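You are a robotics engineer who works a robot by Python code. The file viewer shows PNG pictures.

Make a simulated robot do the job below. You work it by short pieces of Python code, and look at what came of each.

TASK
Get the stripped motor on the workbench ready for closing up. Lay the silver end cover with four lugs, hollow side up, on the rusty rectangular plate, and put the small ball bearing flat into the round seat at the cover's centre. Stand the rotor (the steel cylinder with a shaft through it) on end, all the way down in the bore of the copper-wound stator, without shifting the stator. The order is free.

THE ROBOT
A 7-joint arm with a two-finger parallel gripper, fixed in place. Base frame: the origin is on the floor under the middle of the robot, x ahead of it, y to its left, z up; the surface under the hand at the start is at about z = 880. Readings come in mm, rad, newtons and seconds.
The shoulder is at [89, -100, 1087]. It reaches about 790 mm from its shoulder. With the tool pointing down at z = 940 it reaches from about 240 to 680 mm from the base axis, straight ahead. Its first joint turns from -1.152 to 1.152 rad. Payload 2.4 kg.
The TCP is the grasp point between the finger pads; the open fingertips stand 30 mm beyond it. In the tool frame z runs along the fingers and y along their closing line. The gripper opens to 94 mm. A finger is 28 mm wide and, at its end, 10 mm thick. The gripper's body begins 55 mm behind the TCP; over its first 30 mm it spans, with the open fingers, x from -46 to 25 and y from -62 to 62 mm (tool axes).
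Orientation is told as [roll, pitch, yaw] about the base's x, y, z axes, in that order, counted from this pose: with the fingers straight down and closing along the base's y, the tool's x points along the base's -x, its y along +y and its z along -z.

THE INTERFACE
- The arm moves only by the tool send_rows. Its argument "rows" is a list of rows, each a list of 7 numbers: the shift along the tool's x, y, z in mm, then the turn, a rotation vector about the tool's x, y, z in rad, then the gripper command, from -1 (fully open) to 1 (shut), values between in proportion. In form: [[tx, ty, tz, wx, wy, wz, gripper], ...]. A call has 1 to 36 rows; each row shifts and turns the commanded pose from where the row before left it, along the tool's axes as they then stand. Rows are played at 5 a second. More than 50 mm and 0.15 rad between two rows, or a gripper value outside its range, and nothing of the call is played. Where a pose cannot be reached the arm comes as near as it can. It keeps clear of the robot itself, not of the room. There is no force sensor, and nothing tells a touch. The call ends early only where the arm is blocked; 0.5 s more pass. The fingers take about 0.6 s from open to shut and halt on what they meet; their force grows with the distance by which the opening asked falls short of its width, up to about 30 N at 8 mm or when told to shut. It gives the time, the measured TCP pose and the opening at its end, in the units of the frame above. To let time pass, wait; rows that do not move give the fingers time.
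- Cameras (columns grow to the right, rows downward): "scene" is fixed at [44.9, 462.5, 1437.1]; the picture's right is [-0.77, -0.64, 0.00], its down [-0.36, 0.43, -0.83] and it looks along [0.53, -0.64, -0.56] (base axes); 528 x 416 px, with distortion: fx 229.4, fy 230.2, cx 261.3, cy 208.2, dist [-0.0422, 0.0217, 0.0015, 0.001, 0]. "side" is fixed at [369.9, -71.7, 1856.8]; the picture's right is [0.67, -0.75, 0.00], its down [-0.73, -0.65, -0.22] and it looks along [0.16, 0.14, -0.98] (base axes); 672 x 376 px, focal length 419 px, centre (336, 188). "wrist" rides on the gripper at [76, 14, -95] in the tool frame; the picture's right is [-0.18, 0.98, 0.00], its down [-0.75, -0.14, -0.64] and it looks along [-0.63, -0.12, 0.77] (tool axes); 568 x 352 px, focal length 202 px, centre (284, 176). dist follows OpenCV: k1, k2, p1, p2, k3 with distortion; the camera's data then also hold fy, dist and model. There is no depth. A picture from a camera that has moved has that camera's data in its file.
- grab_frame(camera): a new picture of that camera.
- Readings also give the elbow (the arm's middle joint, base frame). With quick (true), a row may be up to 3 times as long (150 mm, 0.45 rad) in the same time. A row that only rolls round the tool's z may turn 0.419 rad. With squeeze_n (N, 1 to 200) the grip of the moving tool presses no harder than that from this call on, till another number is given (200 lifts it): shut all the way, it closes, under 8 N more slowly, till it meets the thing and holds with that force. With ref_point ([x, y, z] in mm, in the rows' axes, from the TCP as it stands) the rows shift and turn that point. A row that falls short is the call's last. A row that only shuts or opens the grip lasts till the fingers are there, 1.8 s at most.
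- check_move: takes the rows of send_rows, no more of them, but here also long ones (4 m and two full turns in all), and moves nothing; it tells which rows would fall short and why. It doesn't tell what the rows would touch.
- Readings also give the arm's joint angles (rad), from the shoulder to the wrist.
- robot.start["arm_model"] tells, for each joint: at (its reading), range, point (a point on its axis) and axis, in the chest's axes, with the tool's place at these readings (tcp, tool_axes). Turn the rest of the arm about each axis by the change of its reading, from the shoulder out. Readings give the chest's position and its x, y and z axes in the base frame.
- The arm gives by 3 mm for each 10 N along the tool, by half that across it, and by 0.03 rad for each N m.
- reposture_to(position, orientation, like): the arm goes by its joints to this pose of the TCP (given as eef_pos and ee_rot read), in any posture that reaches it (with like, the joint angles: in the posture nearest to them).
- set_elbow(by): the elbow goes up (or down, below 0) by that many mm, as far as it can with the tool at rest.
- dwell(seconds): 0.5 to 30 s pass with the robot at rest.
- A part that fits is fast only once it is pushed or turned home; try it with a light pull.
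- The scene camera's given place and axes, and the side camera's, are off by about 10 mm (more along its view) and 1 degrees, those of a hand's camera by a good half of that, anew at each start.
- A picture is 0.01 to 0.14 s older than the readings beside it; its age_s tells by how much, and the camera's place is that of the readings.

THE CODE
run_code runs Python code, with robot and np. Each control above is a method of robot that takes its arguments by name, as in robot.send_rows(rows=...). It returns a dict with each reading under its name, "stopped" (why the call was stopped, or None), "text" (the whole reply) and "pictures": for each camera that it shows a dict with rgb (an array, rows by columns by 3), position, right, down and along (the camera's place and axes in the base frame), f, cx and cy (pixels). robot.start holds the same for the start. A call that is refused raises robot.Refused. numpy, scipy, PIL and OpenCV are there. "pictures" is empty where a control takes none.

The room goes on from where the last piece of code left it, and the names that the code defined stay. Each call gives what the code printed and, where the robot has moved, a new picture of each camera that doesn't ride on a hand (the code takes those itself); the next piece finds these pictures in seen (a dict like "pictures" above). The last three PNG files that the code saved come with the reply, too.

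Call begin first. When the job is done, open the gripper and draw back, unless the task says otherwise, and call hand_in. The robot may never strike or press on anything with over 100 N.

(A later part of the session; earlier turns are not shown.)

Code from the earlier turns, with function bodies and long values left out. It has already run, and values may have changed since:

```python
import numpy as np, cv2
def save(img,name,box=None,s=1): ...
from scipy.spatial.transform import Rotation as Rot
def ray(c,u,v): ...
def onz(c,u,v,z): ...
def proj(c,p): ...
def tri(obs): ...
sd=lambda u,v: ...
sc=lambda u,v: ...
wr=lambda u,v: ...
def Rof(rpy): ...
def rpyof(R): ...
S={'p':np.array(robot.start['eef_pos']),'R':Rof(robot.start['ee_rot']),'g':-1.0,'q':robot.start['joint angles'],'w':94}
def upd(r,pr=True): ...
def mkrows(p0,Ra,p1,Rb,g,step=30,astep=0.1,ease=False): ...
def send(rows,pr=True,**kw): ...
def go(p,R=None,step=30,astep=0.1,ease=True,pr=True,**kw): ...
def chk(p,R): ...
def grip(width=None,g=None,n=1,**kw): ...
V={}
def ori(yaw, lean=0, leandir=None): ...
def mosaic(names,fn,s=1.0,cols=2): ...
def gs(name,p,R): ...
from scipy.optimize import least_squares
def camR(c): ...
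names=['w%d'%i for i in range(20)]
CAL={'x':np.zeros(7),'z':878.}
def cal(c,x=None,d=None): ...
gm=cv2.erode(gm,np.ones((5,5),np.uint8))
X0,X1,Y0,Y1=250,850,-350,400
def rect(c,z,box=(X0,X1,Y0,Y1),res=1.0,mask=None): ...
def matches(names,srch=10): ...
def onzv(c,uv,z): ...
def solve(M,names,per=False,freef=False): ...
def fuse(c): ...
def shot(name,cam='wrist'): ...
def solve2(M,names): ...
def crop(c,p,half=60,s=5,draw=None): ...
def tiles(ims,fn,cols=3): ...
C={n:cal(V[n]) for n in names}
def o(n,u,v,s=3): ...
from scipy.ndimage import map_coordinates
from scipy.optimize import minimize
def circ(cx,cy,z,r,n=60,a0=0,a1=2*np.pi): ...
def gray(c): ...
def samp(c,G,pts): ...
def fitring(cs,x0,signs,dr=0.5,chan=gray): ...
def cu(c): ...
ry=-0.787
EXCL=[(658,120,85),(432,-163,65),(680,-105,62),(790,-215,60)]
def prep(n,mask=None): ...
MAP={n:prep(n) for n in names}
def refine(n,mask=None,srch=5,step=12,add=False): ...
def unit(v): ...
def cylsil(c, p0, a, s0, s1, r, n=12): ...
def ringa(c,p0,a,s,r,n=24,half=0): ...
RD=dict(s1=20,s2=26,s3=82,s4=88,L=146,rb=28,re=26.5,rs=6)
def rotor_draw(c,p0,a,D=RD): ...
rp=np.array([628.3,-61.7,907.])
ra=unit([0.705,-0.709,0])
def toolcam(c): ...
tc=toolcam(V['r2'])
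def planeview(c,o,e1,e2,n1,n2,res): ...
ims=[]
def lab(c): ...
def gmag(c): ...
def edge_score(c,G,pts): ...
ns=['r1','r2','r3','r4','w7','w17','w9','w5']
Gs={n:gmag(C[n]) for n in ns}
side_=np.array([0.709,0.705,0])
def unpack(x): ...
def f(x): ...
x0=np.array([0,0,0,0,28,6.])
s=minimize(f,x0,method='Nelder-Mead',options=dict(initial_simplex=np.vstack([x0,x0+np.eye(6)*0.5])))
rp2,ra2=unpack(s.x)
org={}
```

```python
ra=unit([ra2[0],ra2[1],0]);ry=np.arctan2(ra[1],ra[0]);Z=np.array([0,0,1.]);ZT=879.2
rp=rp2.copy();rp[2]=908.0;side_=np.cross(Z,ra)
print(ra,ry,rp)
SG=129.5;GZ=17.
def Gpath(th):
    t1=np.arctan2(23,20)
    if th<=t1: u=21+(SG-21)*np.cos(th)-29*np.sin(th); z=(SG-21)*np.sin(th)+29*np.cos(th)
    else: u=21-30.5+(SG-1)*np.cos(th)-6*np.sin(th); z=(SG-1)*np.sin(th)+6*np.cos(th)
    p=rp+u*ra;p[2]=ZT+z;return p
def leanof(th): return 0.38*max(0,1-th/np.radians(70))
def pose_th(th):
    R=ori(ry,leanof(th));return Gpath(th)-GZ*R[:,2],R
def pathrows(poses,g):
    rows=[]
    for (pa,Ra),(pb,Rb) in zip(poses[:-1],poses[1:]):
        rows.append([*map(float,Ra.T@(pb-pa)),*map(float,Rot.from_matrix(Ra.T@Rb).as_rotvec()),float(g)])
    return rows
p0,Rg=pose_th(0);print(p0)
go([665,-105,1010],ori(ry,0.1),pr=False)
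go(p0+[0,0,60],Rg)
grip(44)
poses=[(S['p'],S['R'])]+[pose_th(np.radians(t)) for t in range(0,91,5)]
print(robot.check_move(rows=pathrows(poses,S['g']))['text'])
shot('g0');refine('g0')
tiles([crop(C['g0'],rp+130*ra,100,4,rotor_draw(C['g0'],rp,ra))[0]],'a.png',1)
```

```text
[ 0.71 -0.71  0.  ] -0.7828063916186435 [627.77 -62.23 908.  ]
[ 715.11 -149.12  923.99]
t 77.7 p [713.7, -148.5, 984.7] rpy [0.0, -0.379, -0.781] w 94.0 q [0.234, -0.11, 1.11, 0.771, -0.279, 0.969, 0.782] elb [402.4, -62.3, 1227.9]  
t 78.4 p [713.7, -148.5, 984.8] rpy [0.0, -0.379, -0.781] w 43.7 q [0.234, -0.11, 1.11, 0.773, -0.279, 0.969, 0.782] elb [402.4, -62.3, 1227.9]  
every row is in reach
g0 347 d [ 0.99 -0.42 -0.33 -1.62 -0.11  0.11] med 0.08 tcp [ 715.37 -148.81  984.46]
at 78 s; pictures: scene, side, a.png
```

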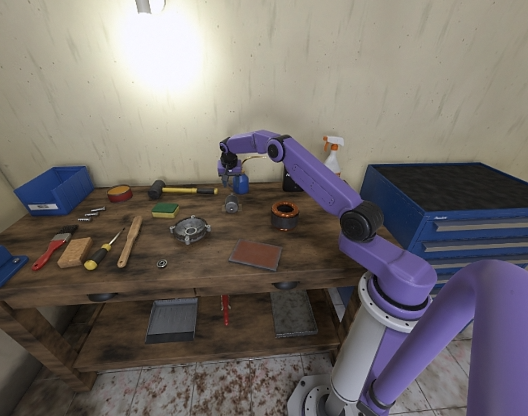

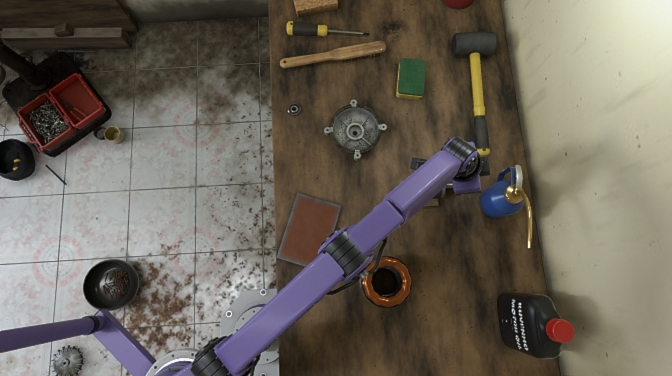

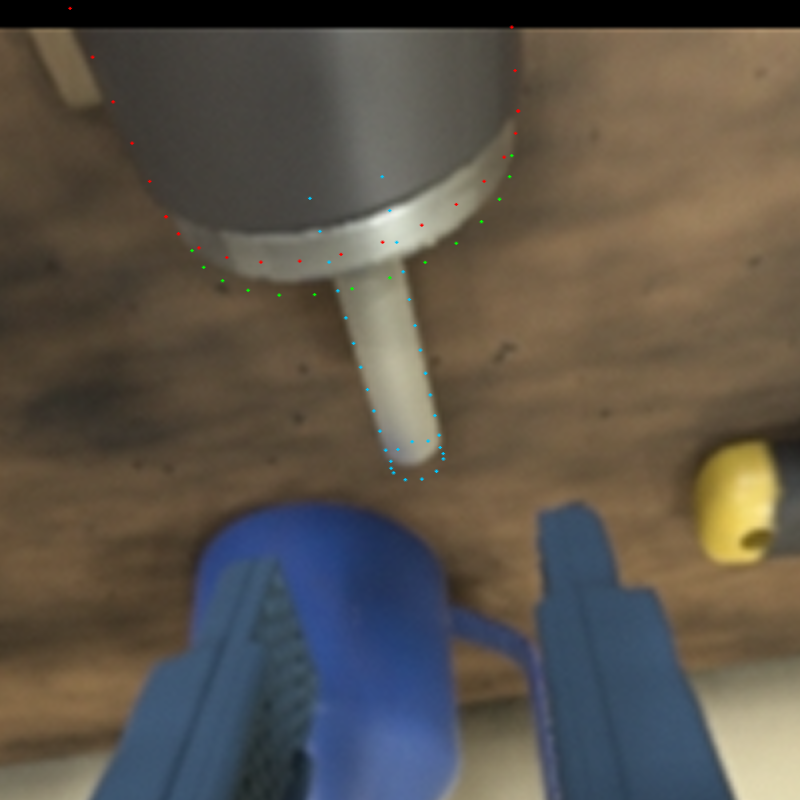

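```python
ns=['r1','r3','r4','w7','w17','g0','r2'];Gs={n:gmag(C[n]) for n in ns}
def scan(fn,vals):
    sc_=[sum(edge_score(C[n],Gs[n],fn(C[n],v)) for n in ns) for v in vals];return [(round(float(vals[i]),1),int(sc_[i])) for i in range(1,len(vals)-1) if sc_[i]>sc_[i-1] and sc_[i]>sc_[i+1]]
print('L',scan(lambda c,v:ringa(c,rp,ra,v,6,10,1),np.arange(136,148,.25)))
print('s0',scan(lambda c,v:ringa(c,rp,ra,v,6,10,1),np.arange(-4,6,.25)))
print('core',scan(lambda c,v:ringa(c,rp,ra,v,29,14,1),np.arange(15,92,.25)))
print('ring',scan(lambda c,v:ringa(c,rp,ra,v,27.5,14,1),np.arange(15,92,.25)))
RD=dict(s1=21.5,s2=28,s3=78,s4=85,L=142,rb=29,re=27.5,rs=6)
tiles([crop(C[n],rp+70*ra,85,3,rotor_draw(C[n],rp,ra,RD))[0] for n in ['r1','g0','r3','r4','w7','w17']],'a.png')
def est(n):
    c=V[n];d=c.get('d',np.zeros(6));return c['tp']+d[:3],Rot.from_rotvec(d[3:]).as_matrix()@c['tR']
def goE(n,p,R,step=15,astep=0.08,**kw):
    pe,Re=est(n);return send(mkrows(pe,Re,p,R,S['g'],step,astep,True),**kw)
SG=127.
p0,Rg=pose_th(0);print(p0)
goE('g0',p0,Rg)
shot('g1');refine('g1')
save(V['g1']['rgb'],'b.png',None,2)
```

```text
L [(141.2, 363)]
s0 [(0.5, 191), (2.0, 189), (5.5, 169)]
core [(19.5, 225), (20.5, 228), (26.5, 255), (29.8, 203), (32.2, 163), (34.5, 167), (35.5, 167), (36.5, 169), (37.2, 168), (40.2, 173), (40.8, 173), (41.5, 173), (43.0, 173), (46.0, 176), (47.0, 175), (48.2, 178), (51.0, 180), (52.5, 181), (54.0, 182), (57.5, 194), (58.0, 194), (58.5, 198), (59.0, 198), (60.0, 198), (62.2, 194), (64.8, 188), (67.2, 184), (69.8, 183), (71.2, 182), (72.2, 185), (77.8, 361), (83.8, 310), (91.2, 176)]
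ring [(19.8, 249), (26.8, 274), (30.2, 178), (33.2, 139), (34.2, 138), (34.8, 139), (37.2, 141), (39.2, 141), (40.8, 143), (41.8, 143), (43.5, 144), (45.8, 149), (47.5, 153), (50.0, 151), (51.5, 151), (54.2, 153), (58.0, 160), (58.5, 161), (59.0, 161), (59.5, 161), (60.2, 161), (61.5, 161), (63.0, 163), (64.8, 159), (67.8, 161), (70.0, 161), (72.2, 162), (73.8, 162), (78.5, 377), (85.0, 366), (91.2, 178)]
[ 713.34 -147.35  923.99]
t 80.3 p [713.8, -146.3, 923.7] rpy [0.0, -0.379, -0.781] w 43.7 q [0.229, -0.106, 1.201, 0.822, -0.312, 0.834, 0.836] elb [408.5, -63.9, 1200.3]  
g1 197 d [-0.86 -0.47  0.06 -0.54 -0.5  -0.37] med 0.06 tcp [ 713.39 -146.91  923.42]
at 80 s; pictures: scene, side, a.png, b.png
```

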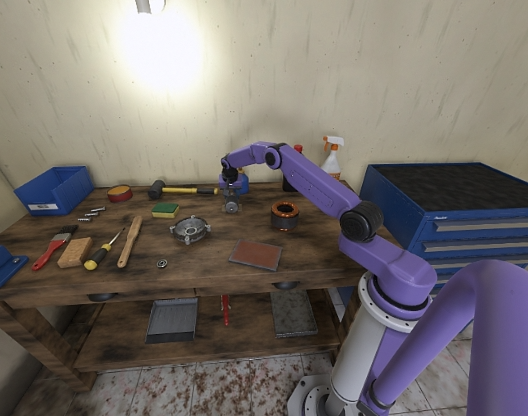

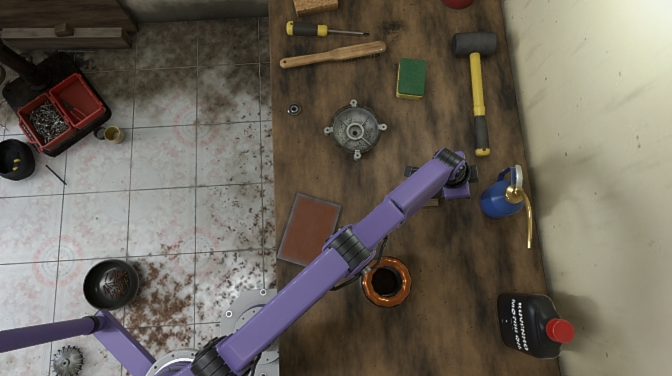

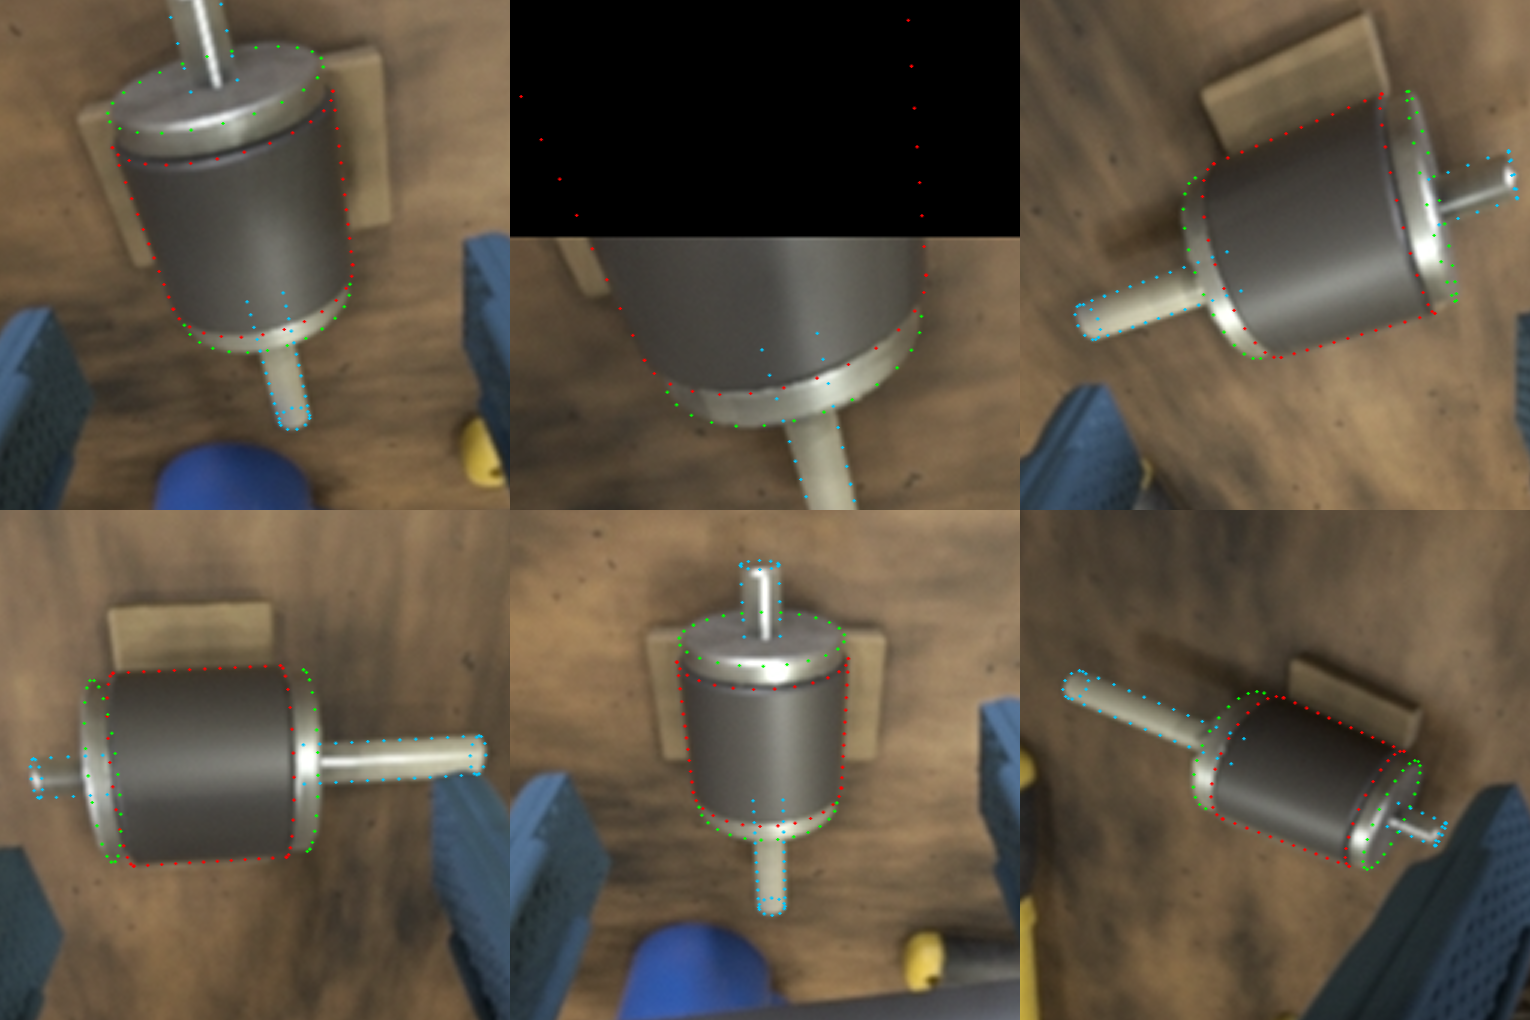

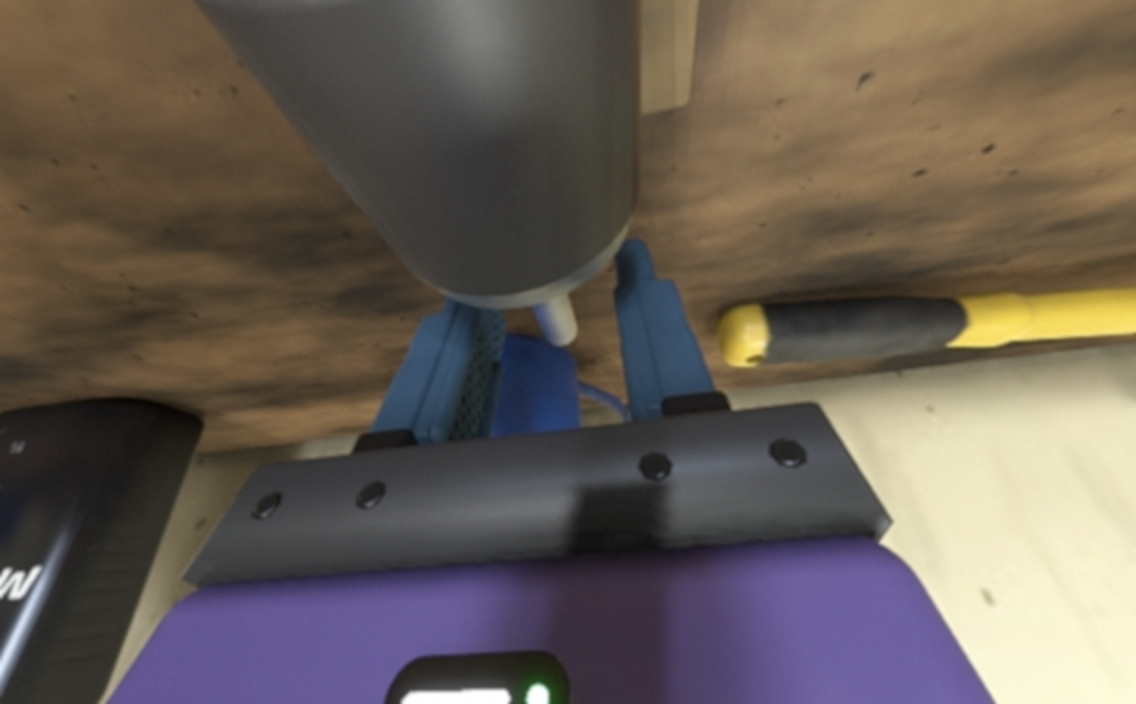

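```python
grip(g=1,squeeze_n=12)
upd(robot.dwell(seconds=0.5))
shot('g2');refine('g2')
def arc(t0,t1,dt=2.5):
    n=int(np.ceil(abs(t1-t0)/dt))
    poses=[pose_th(np.radians(t)) for t in np.linspace(t0,t1,n+1)]
    return send(pathrows(poses,S['g']))
arc(0,15,1.5)
shot('g3');refine('g3');print(pose_th(np.radians(15))[0])
def rotor_at(th):
    a=np.cos(th)*ra+np.sin(th)*Z;return Gpath(th)-SG*a,a
def full(c,draw=None,s=2):
    im=cv2.resize(c['rgb'],None,fx=s,fy=s,interpolation=cv2.INTER_CUBIC)
    for k,pts in enumerate(draw or []):
        for a in proj(c,pts)*s+(s-1)/2:
            if np.all(abs(a)<1e4): cv2.circle(im,(int(a[0]*16),int(a[1]*16)),20,[(255,0,0),(0,255,0),(0,200,255),(255,255,0),(255,0,255)][k%5],-1,cv2.LINE_AA,4)
    return im
tiles([full(C['g2'],rotor_draw(C['g2'],*rotor_at(0),RD)),full(C['g3'],rotor_draw(C['g3'],*rotor_at(np.radians(15)),RD))],'a.png',1)
sc_=shot('s','scene');save(sc_['rgb'],'b.png',(190,140,290,230),8)
```

```text
t 82.6 p [713.7, -146.4, 923.8] rpy [0.0, -0.379, -0.781] w 11.8 q [0.229, -0.106, 1.201, 0.824, -0.312, 0.834, 0.836] elb [408.8, -62.2, 1200.2]  
t 83.1 p [713.7, -146.4, 923.8] rpy [0.0, -0.379, -0.781] w 11.8 q [0.229, -0.106, 1.201, 0.824, -0.312, 0.834, 0.836] elb [408.8, -62.2, 1200.2]  
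g2 194 d [-0.77 -0.44 -0.07 -1.06 -0.36 -0.25] med 0.07 tcp [ 713.36 -146.97  923.36]
t 85.4 p [706.8, -140.4, 948.8] rpy [0.0, -0.304, -0.788] w 11.8 q [0.227, -0.099, 1.169, 0.77, -0.223, 0.972, 0.764] elb [407.6, -65.6, 1212.1]  
g3 335 d [-0.01  0.24  0.05 -0.38 -0.08 -0.44] med 0.07 tcp [ 706.73 -140.91  949.05]
[ 706.38 -140.43  950.89]
at 85 s; pictures: scene, side, a.png, b.png
```

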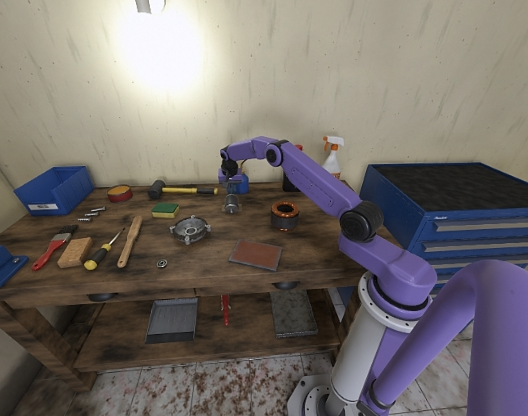

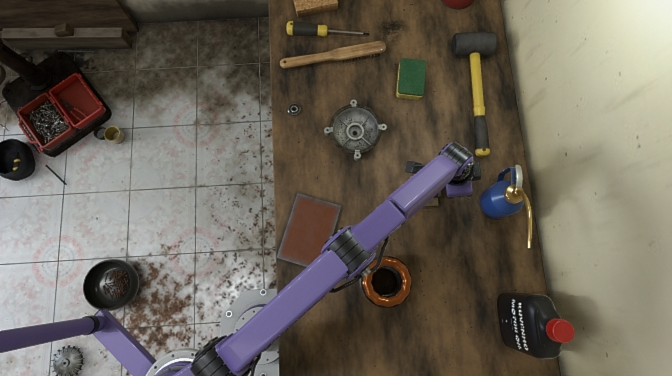

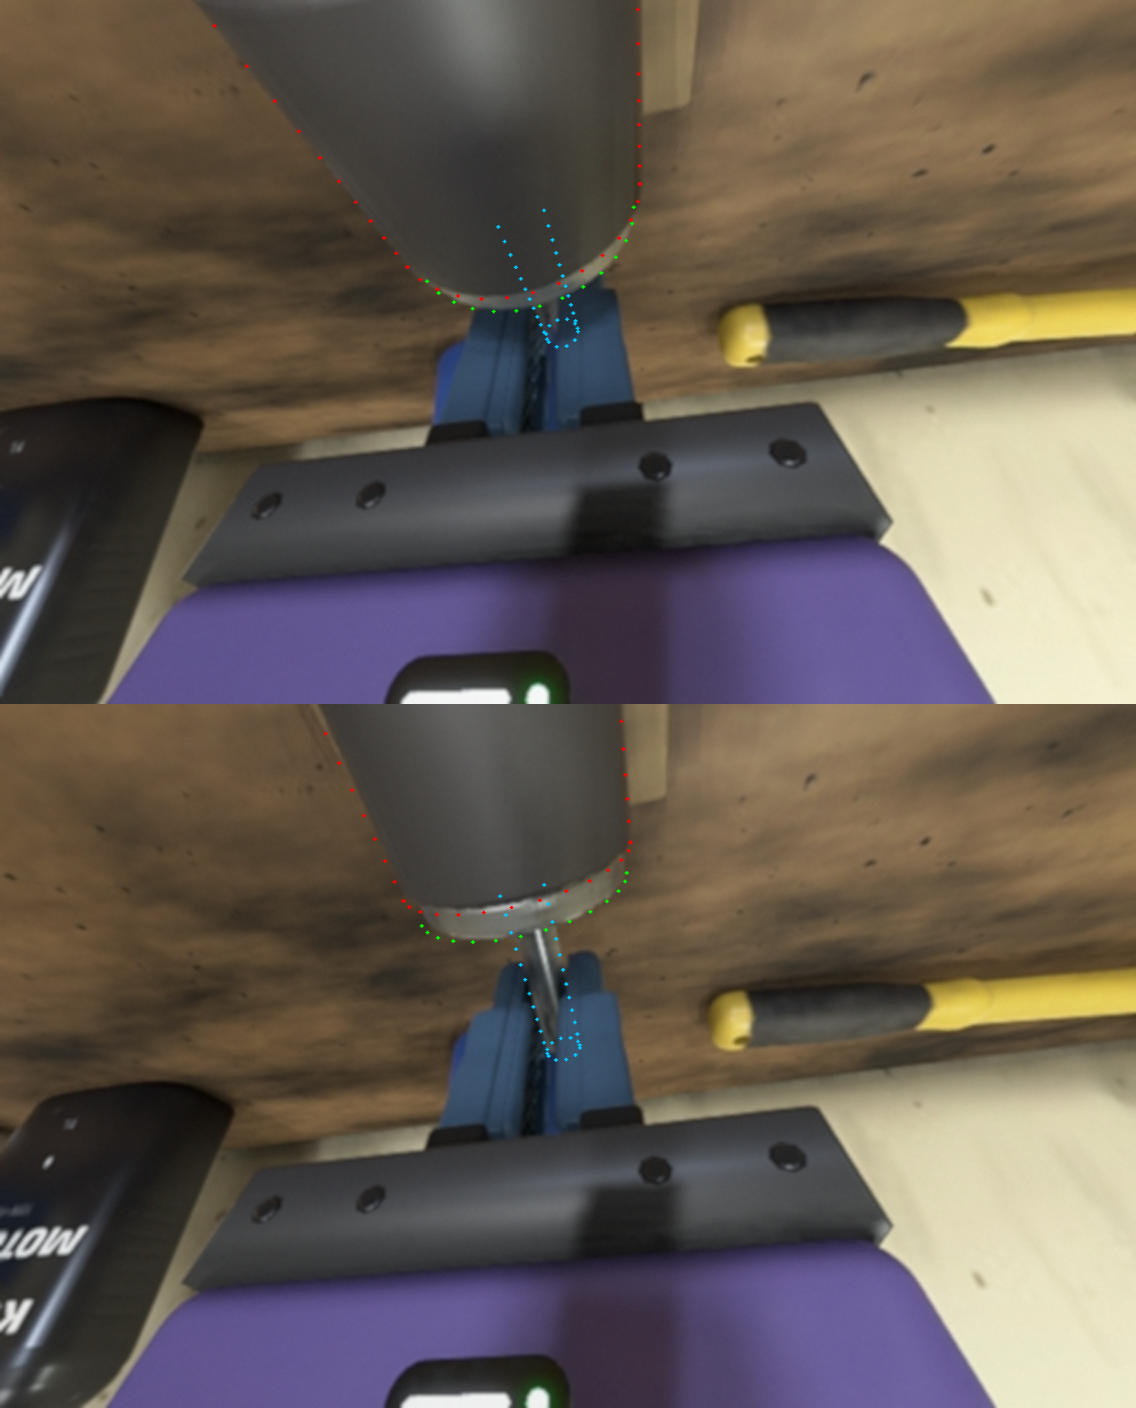

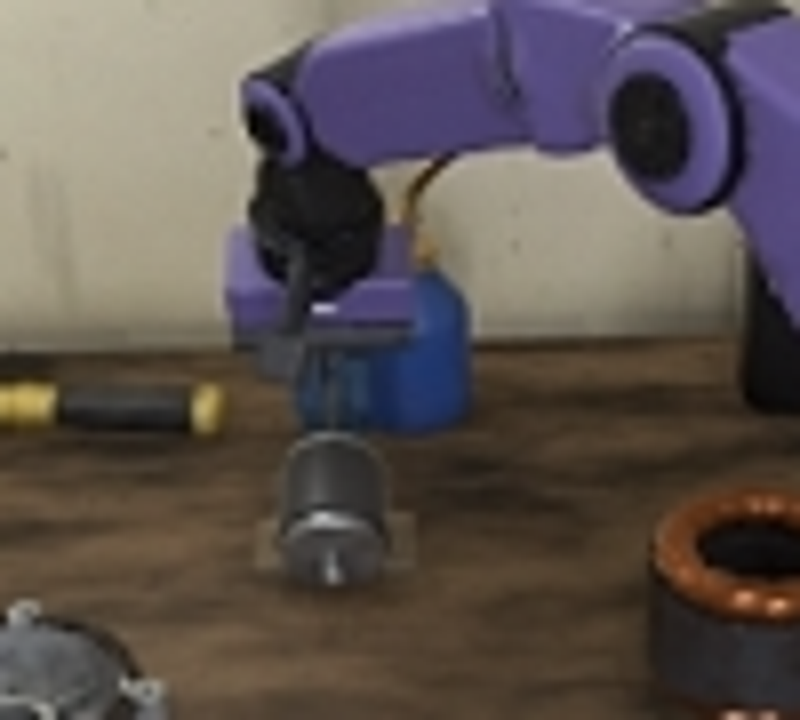

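```python
arc(15,30,1.5)
shot('g4');refine('g4');print(pose_th(np.radians(30))[0])
arc(30,45,1.5)
shot('g5');refine('g5');print(pose_th(np.radians(45))[0])
tiles([full(C['g4'],rotor_draw(C['g4'],*rotor_at(np.radians(30)),RD)),full(C['g5'],rotor_draw(C['g5'],*rotor_at(np.radians(45)),RD))],'a.png',1)
sc_=shot('s','scene');save(sc_['rgb'],'b.png',(190,140,290,230),8)
```

```text
t 87.9 p [696.6, -129.0, 972.4] rpy [0.001, -0.22, -0.785] w 11.8 q [0.227, -0.098, 1.127, 0.752, -0.15, 1.091, 0.712] elb [404.8, -65.4, 1221.8]  
g4 535 d [-0.86 -0.01  0.14 -0.13 -0.18  1.31] med 0.07 tcp [ 695.65 -129.34  971.79]
[ 694.86 -128.97  973.92]
t 90.3 p [679.3, -114.7, 988.9] rpy [0.0, -0.138, -0.781] w 11.9 q [0.223, -0.101, 1.077, 0.775, -0.091, 1.18, 0.689] elb [397.4, -61.5, 1235.4]  
g5 782 d [ 0.83 -0.18  0.67  0.34 -0.87 -0.8 ] med 0.08 tcp [ 680.48 -114.54  989.07]
[ 679.63 -113.82  991.5 ]
at 90 s; pictures: scene, side, a.png, b.png
```

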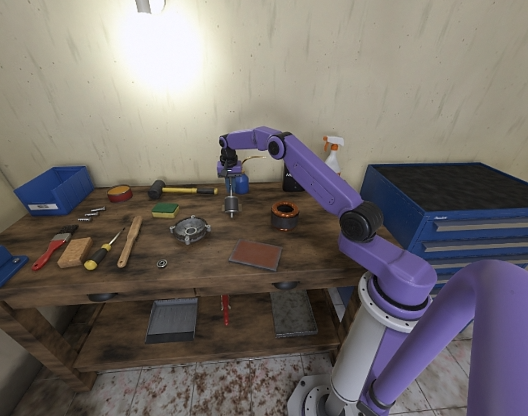

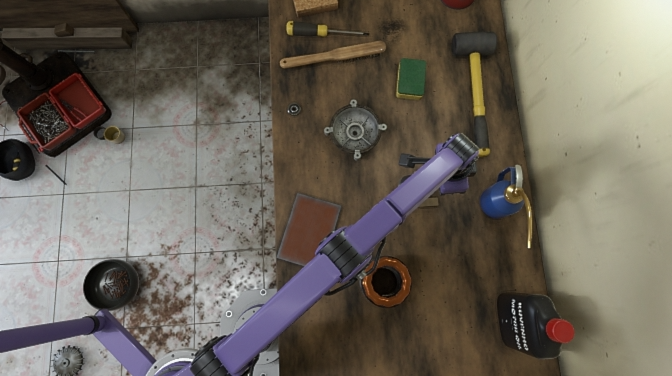

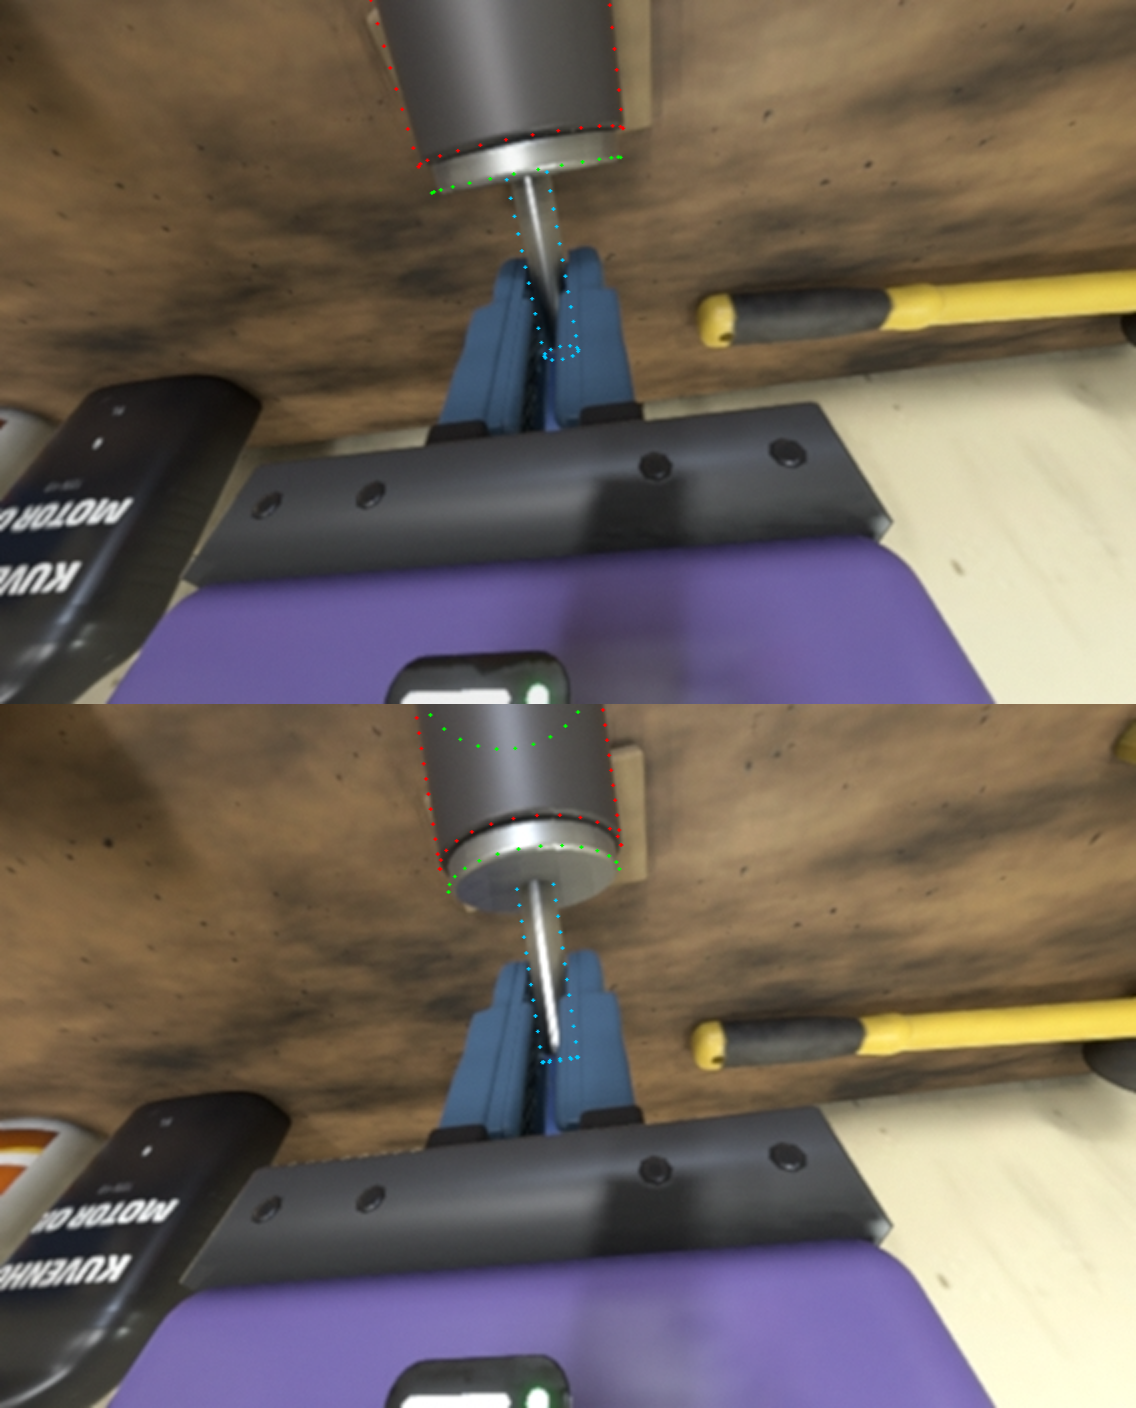

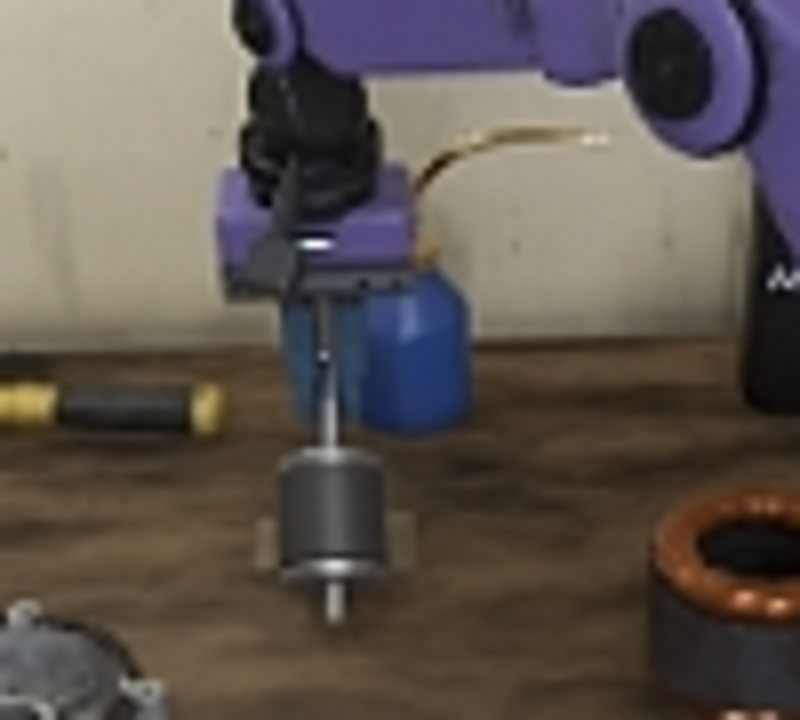

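```python
def rot_pts(c,p,a):
    D=RD
    pts=[cylsil(c,p,a,D['s2']+2,D['s3']-2,29,16),cylsil(c,p,a,D['s4']+12,112,6,8),ringa(c,p,a,78.0,29,24,1),ringa(c,p,a,85,27.3,24,1)]
    if (c['position']-p)@a>100: pts.append(ringa(c,p,a,85,27.3,24,-1))
    if (c['position']-p)@a>40: pts.append(ringa(c,p,a,27,29,24,1))
    return np.vstack(pts)
def fitrotor(n,p0,a0,pr=True,spread=(1.5,1.5,1.5,2,1)):
    c=C[n];G=gmag(c);pe,Re=est(n)
    ey=unit(Re[:,1]-a0*(Re[:,1]@a0));ex=np.cross(ey,a0)
    def un(x):
        a=unit(a0+ex*x[3]/100+ey*x[4]/100);g=p0+SG*a0+ex*x[0]+ey*x[1]+a0*x[2];return g-SG*a,a
    def f(x):
        p,a=un(x);pts=rot_pts(c,p,a)
        gy=(p+SG*a-pe)@Re[:,1]
        return -edge_score(c,G,pts)/len(pts)*100+ (gy/0.7)**2
    best=None;rng=np.random.default_rng(0)
    for k in range(14):
        x0=rng.normal(size=5)*spread*(k>0)*[1,.3,1,1,.5]
        s=minimize(f,x0,method='Nelder-Mead',options=dict(initial_simplex=np.vstack([x0,x0+np.diag(spread)*0.6]),xatol=0.02,fatol=0.02))
        if best is None or s.fun<best.fun: best=s
    p,a=un(best.x)
    if pr: print(n,'score',round(-best.fun),'tip',p,'axis',np.round(a,4),'elev',round(np.degrees(np.arctan2(a[2],a@ra)),2),'side',round(np.degrees(np.arcsin(a@side_)),2),'| in tool: G',Re.T@(p+SG*a-pe),'axis',np.round(Re.T@a,4).tolist())
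    return p,a
fitrotor('g4',*rotor_at(np.radians(30)));fitrotor('g5',*rotor_at(np.radians(45)))
arc(45,60,1.5)
shot('g6');refine('g6');print(pose_th(np.radians(60))[0]);f6=fitrotor('g6',*rotor_at(np.radians(60)))
arc(60,75,1.5)
shot('g7');refine('g7');print(pose_th(np.radians(75))[0]);f7=fitrotor('g7',*rotor_at(np.radians(75)))
tiles([full(C['g6'],rotor_draw(C['g6'],*f6,RD)),full(C['g7'],rotor_draw(C['g7'],*f7,RD))],'a.png',1)
```

```text
g4 score 271 tip [621.03 -54.67 892.31] axis [ 0.62 -0.62  0.49] elev 29.34 side -0.17 | in tool: G [-1.25 -0.09 17.95] axis [-0.9578, -0.0026, -0.2874]
g5 score 311 tip [617.27 -51.36 884.99] axis [ 0.52 -0.52  0.68] elev 43.13 side -0.07 | in tool: G [-0.91  0.05 17.55] axis [-0.8169, -0.002, -0.5767]
t 92.7 p [662.4, -96.1, 1007.6] rpy [-0.004, -0.055, -0.783] w 11.9 q [0.283, -0.188, 1.019, 0.817, -0.038, 1.264, 0.702] elb [390.3, -61.8, 1248.8]  
g6 953 d [-0.24  0.33 -0.39  0.32 -0.18 -0.88] med 0.07 tcp [ 661.95  -95.99 1006.81]
[ 661.36  -95.65 1008.29]
g6 score 351 tip [614.85 -48.8  881.67] axis [ 0.38 -0.38  0.84] elev 57.55 side -0.32 | in tool: G [-0.47 -0.4  18.03] axis [-0.5823, -0.0065, -0.813]
t 95.1 p [641.3, -75.2, 1021.0] rpy [-0.001, -0.005, -0.786] w 11.9 q [0.286, -0.216, 0.925, 0.951, -0.003, 1.262, 0.714] elb [377.6, -57.3, 1274.6]  
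g7 902 d [ 0.29 -0.3  -0.49  0.67 -0.19  0.81] med 0.08 tcp [ 640.73  -74.99 1020.32]
[ 640.05  -74.44 1019.46]
g7 score 386 tip [613.84 -48.13 880.43] axis [ 0.23 -0.24  0.94] elev 70.69 side -0.25 | in tool: G [-3.91 -0.45 20.05] axis [-0.334, -0.0047, -0.9426]
at 95 s; pictures: scene, side, a.png
```

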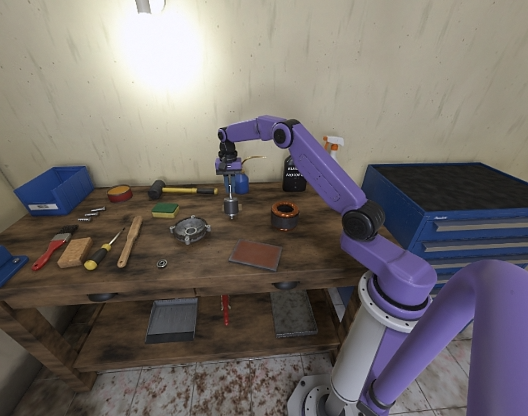

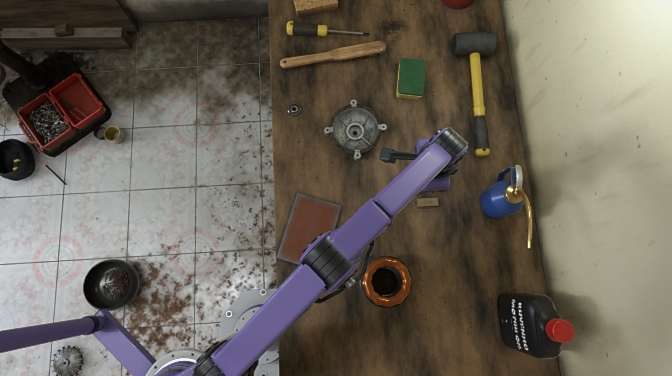

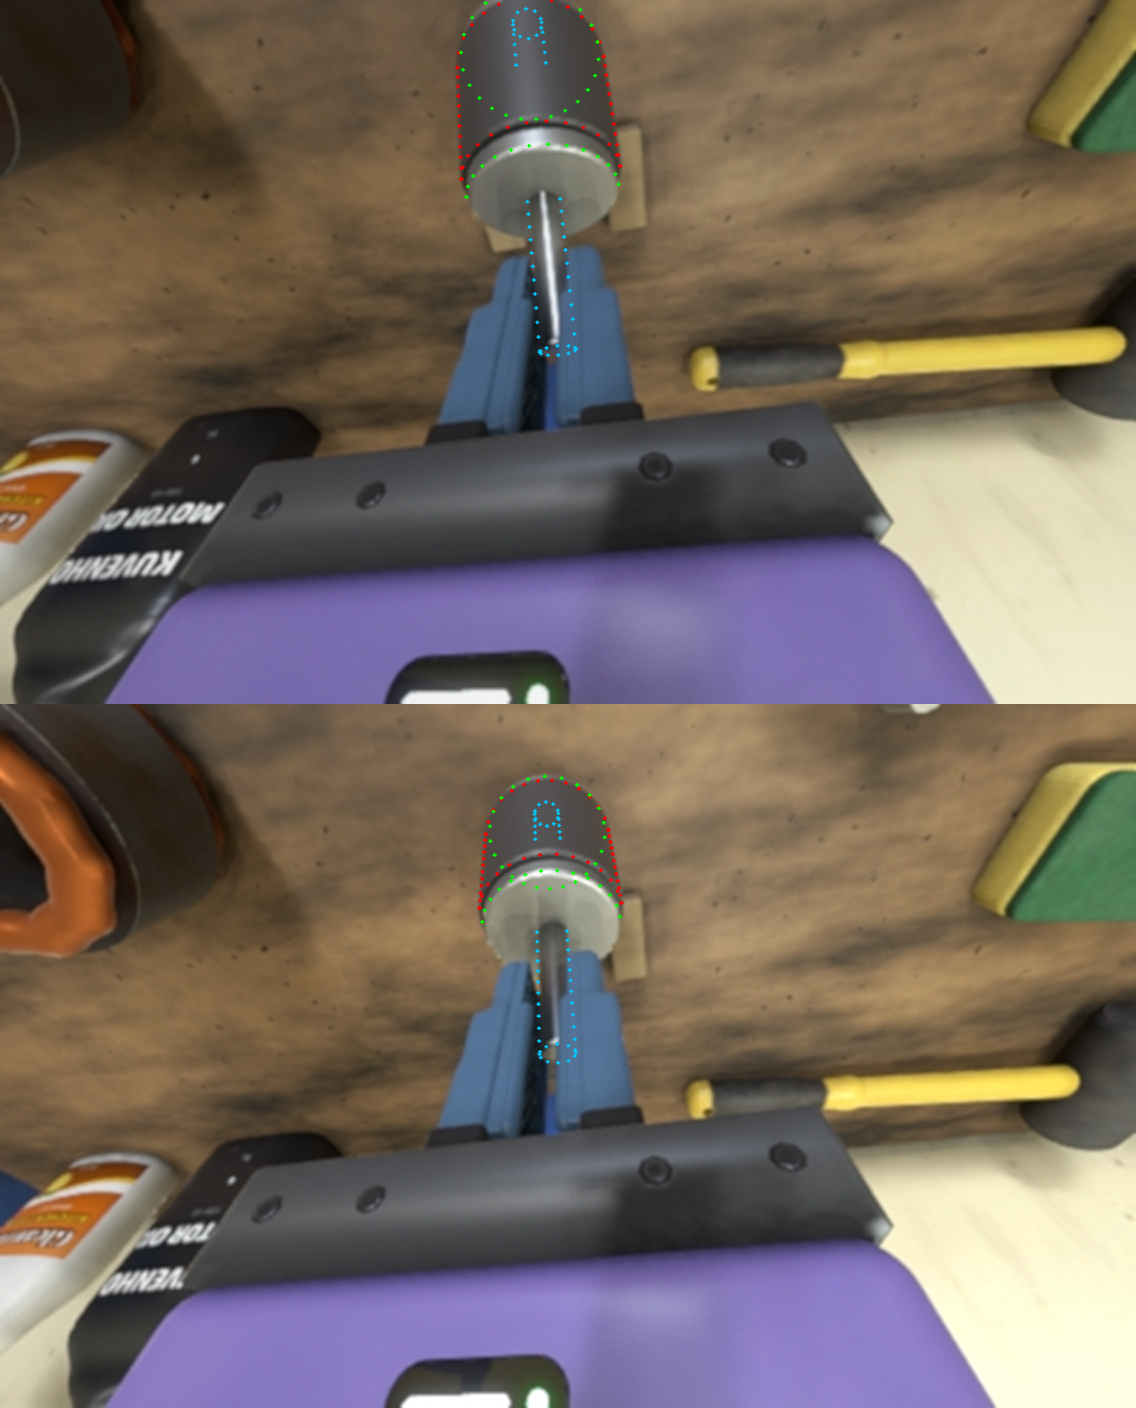

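```python
def Grel(th): return (127*np.cos(th)-6*np.sin(th))*ra+(127*np.sin(th)+6*np.cos(th))*Z
def arc2(t0,t1,dz=0,dt=1.5):
    n=max(2,int(np.ceil(abs(t1-t0)/dt)));R=S['R']
    poses=[(Grel(np.radians(t))+Z*dz*k/n,R) for k,t in enumerate(np.linspace(t0,t1,n+1))]
    return send(pathrows(poses,S['g']))
def guess(fprev,th):
    p,a=fprev;a2=np.cos(np.radians(th))*ra+np.sin(np.radians(th))*Z;return p.copy(),a2
arc2(70.7,82)
shot('g8');refine('g8');f8=fitrotor('g8',*guess(f7,82))
tiles([crop(C['g8'],f8[0]+100*f8[1],70,6)[0],crop(C['g8'],f8[0]+100*f8[1],70,6,rotor_draw(C['g8'],*f8,RD))[0]],'a.png',2)
```

```text
t 97.3 p [622.8, -57.3, 1022.8] rpy [-0.003, 0.001, -0.783] w 11.9 q [0.286, -0.248, 0.846, 1.093, 0.0, 1.208, 0.745] elb [366.5, -45.5, 1295.5]  
g8 830 d [-0.01  0.14  0.53  1.22  0.77  0.36] med 0.08 tcp [ 623.25  -57.11 1023.21]
g8 score 503 tip [636.47 -75.65 892.68] axis [-0.18  0.22  0.96] elev 106.16 side 1.61 | in tool: G [12.87 -0.23  8.64] axis [0.2807, 0.0251, -0.9595]
at 97 s; pictures: scene, side, a.png
```

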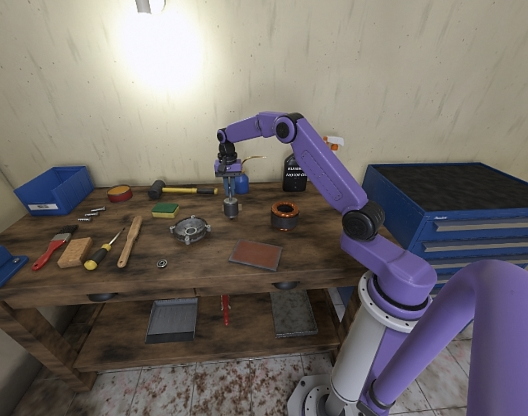

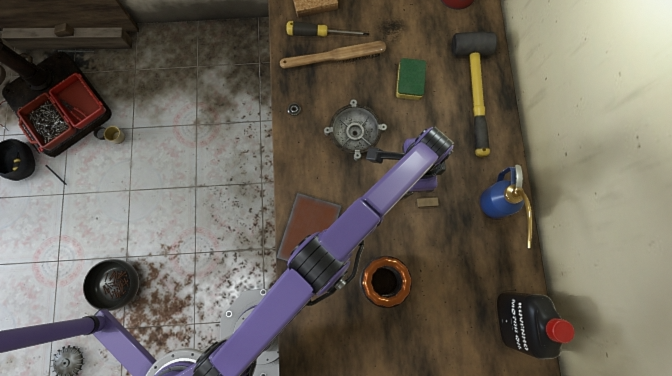

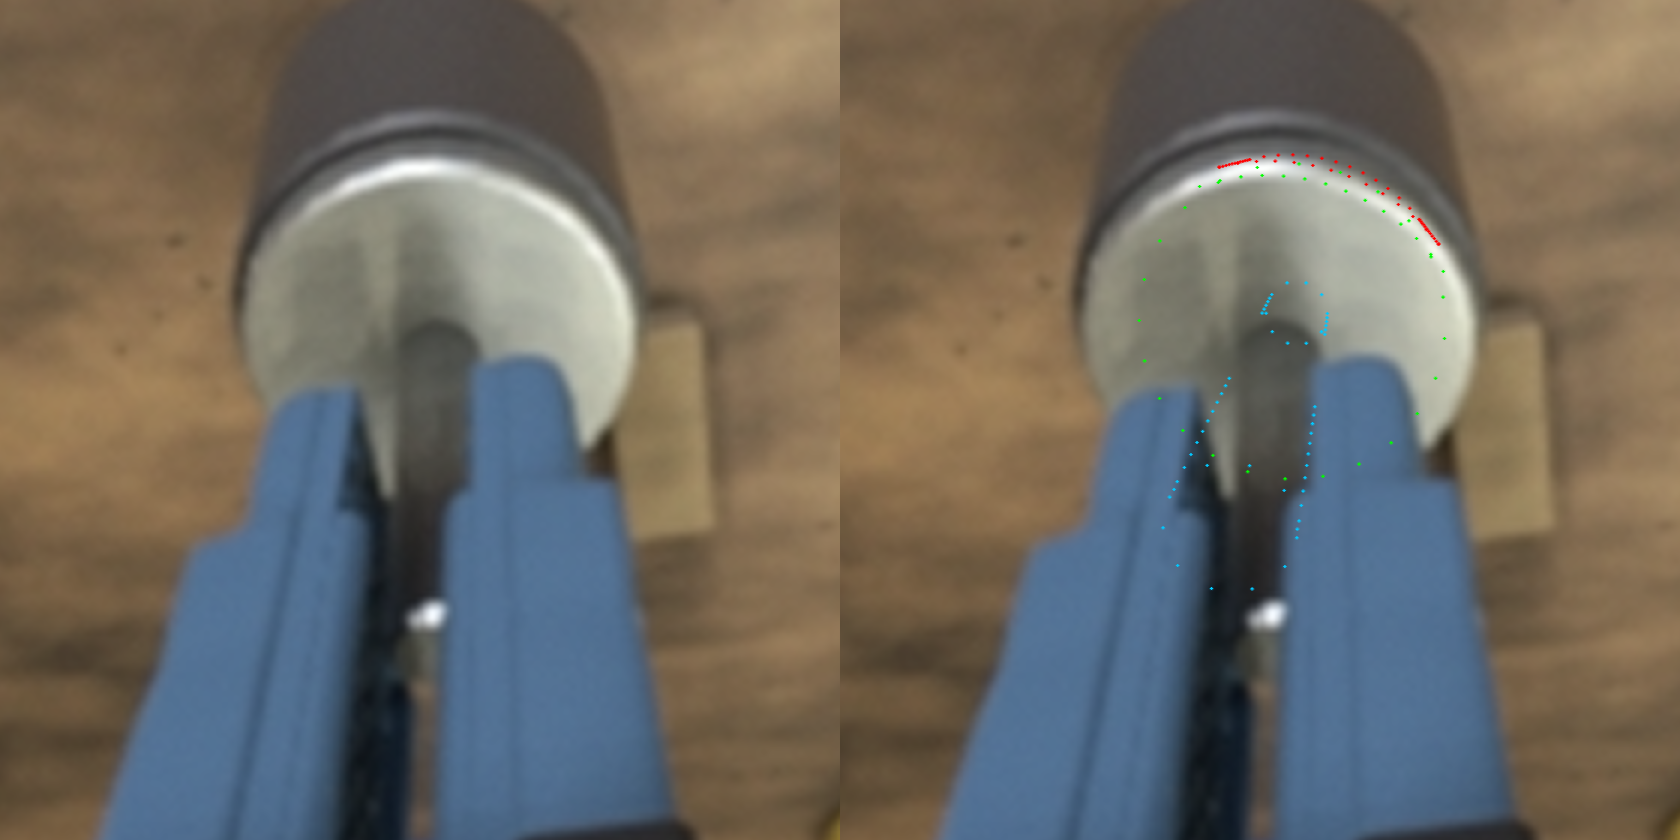

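```python
def bluemask(c):
    a=cv2.GaussianBlur(c['rgb'].astype(np.float32),(0,0),0.7)
    m=((a[...,2]-a[...,0])>22).astype(np.uint8)
    return cv2.dilate(m,np.ones((5,5),np.uint8))>0
def edge_search(c,L,curves,bad=None,rng=2.5,thr=2.0):
    # curves: list of Nx3 ordered point arrays -> measured uv, normals, weights
    U=[];N=[];Wt=[];ts=np.arange(-rng-0.5,rng+0.51,0.25)
    for cv_ in curves:
        uv=proj(c,cv_);tg=np.gradient(uv,axis=0);nn=np.stack([-tg[:,1],tg[:,0]],1);nn/=np.linalg.norm(nn,axis=1)[:,None]+1e-9
        q=uv[:,None]+ts[None,:,None]*nn[:,None]
        pr=np.stack([map_coordinates(L[...,k],[q[...,1],q[...,0]],order=3,mode='nearest') for k in range(L.shape[2])],-1)
        g=np.linalg.norm(pr[:,4:]-pr[:,:-4],axis=2);tt=ts[2:-2]
        for i in range(len(uv)):
            k=int(np.argmax(g[i]*np.exp(-(tt/rng)**2/2)))
            while 0<k<len(tt)-1 and max(g[i,k-1],g[i,k+1])>g[i,k]: k+=1 if g[i,k+1]>g[i,k-1] else -1
            ok=0<k<len(tt)-1 and g[i,k]>thr and 2<uv[i,0]<L.shape[1]-3 and 2<uv[i,1]<L.shape[0]-3
            if ok and bad is not None and bad[int(round(uv[i,1])),int(round(uv[i,0]))]: ok=False
            t=0
            if ok:
                den=g[i,k-1]+g[i,k+1]-2*g[i,k];t=tt[k]+(0.25*0.5*(g[i,k-1]-g[i,k+1])/den if den<0 else 0)
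            U.append(uv[i]+t*nn[i]);N.append(nn[i]);Wt.append(float(ok))
    return np.array(U),np.array(N),np.array(Wt)
def track(cs,model,x0,prior=None,bads=None,its=(3,2,1.5,1.2),Ls=None,thr=2.0):
    x=np.array(x0,float);Ls=Ls or [lab(c) for c in cs];bads=bads or [None]*len(cs)
    for rng in its:
        ms=[edge_search(c,L,model(c,x),b,rng,thr) for c,L,b in zip(cs,Ls,bads)]
        def f(x):
            r=[((proj(c,np.vstack(model(c,x)))-U)*N).sum(1)*Wt/0.25 for c,(U,N,Wt) in zip(cs,ms)]
            if prior: r.append(np.array(prior(x),float))
            return np.concatenate(r)
        s=least_squares(f,x,loss='soft_l1');x=s.x
    nW=int(sum(m[2].sum() for m in ms));r=s.fun[:sum(len(m[2]) for m in ms)][np.concatenate([m[2] for m in ms])>0]
    sd=np.sqrt(np.diag(np.linalg.pinv(s.jac.T@s.jac)))
    return x,dict(n=nW,med=round(float(np.median(abs(r))*0.25),3),sd=sd,ms=ms)
def rot_curves(c,p,a,D=None):
    D=D or dict(s2=27,s3=78,rb=29,s4=84.5,re=27.3)
    sl=cylsil(c,p,a,D['s2']+3,D['s3']-3,D['rb'],16)
    far=ringa(c,p,a,D['s4'],D['re'],30,-1)
    return [sl[:16],sl[16:],ringa(c,p,a,D['s2'],D['rb'],34,1)[2:-2],far[2:-2],ringa(c,p,a,D['s4']+0.3,D['re']-0.3,24,1)[2:-2]*1][:4]
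def fitrotor(n,p0,a0,pr=True,ontable=False,D=None):
    c=C[n];pe,Re=est(n)
    ey=unit(Re[:,1]-a0*(Re[:,1]@a0));ex=np.cross(ey,a0)
    def un(x):
        a=unit(a0+ex*x[3]/100+ey*x[4]/100);g=p0+SG*a0+ex*x[0]+ey*x[1]+a0*x[2];return g-SG*a,a
    def prior(x):
        p,a=un(x);r=[((p+SG*a-pe)@Re[:,1])/0.3]
        if ontable: r.append((p[2]+0.5*a[2]-6*np.sqrt(1-a[2]**2)-ZT)/0.1)
        return r
    x,info=track([c],lambda c,x:rot_curves(c,*un(x),D),np.zeros(5),prior,[bluemask(c)])
    p,a=un(x)
    if pr: print(n,info['n'],info['med'],'sd',info['sd'],'\n  tip',p,'elev',round(np.degrees(np.arctan2(a[2],a@ra)),2),'side',round(np.degrees(np.arcsin(a@side_)),2),'| in tool: G',Re.T@(p+SG*a-pe),'axis',np.round(Re.T@a,4).tolist())
    return p,a
f6=fitrotor('g6',*f6);f7=fitrotor('g7',*f7);fitrotor('g7',*f7,ontable=True)
f8=fitrotor('g8',*guess(f7,82),ontable=True);f8b=fitrotor('g8',*f8)
tiles([crop(C['g7'],f7[0]+70*f7[1],70,6,rot_curves(C['g7'],*f7)+[ringa(C['g7'],*f7,141.2,6,10,1)])[0],crop(C['g8'],f8[0]+70*f8[1],70,6,rot_curves(C['g8'],*f8)+[ringa(C['g8'],*f8,141.2,6,10,1)])[0]],'a.png',2)
```

```text
g6 74 0.223 sd [0.66 0.2  0.12 0.75 0.26] 
  tip [615.33 -49.79 881.37] elev 59.39 side 0.19 | in tool: G [ 1.86  0.33 16.06] axis [-0.5559, 0.0022, -0.8312]
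g7 73 0.168 sd [0.61 0.23 0.23 0.66 0.29] 
  tip [614.16 -48.96 881.62] elev 72.32 side 0.48 | in tool: G [-1.3   0.8  17.71] axis [-0.307, 0.008, -0.9517]
g7 74 0.231 sd [0.68 0.25 0.26 0.74 0.32] 
  tip [614.17 -48.86 881.06] elev 72.13 side 0.35 | in tool: G [-1.64  0.57 18.4 ] axis [-0.3101, 0.0056, -0.9507]
g8 73 0.181 sd [0.48 0.24 0.1  0.54 0.31] 
  tip [613.24 -48.27 879.4 ] elev 83.15 side 0.75 | in tool: G [-1.85  0.92 17.72] axis [-0.1167, 0.0101, -0.9931]
g8 73 0.186 sd [0.52 0.24 0.34 0.56 0.31] 
  tip [613.24 -48.3  879.11] elev 83.13 side 0.75 | in tool: G [-1.93  0.91 18.02] axis [-0.1172, 0.0101, -0.9931]
at 97 s; pictures: a.png
```

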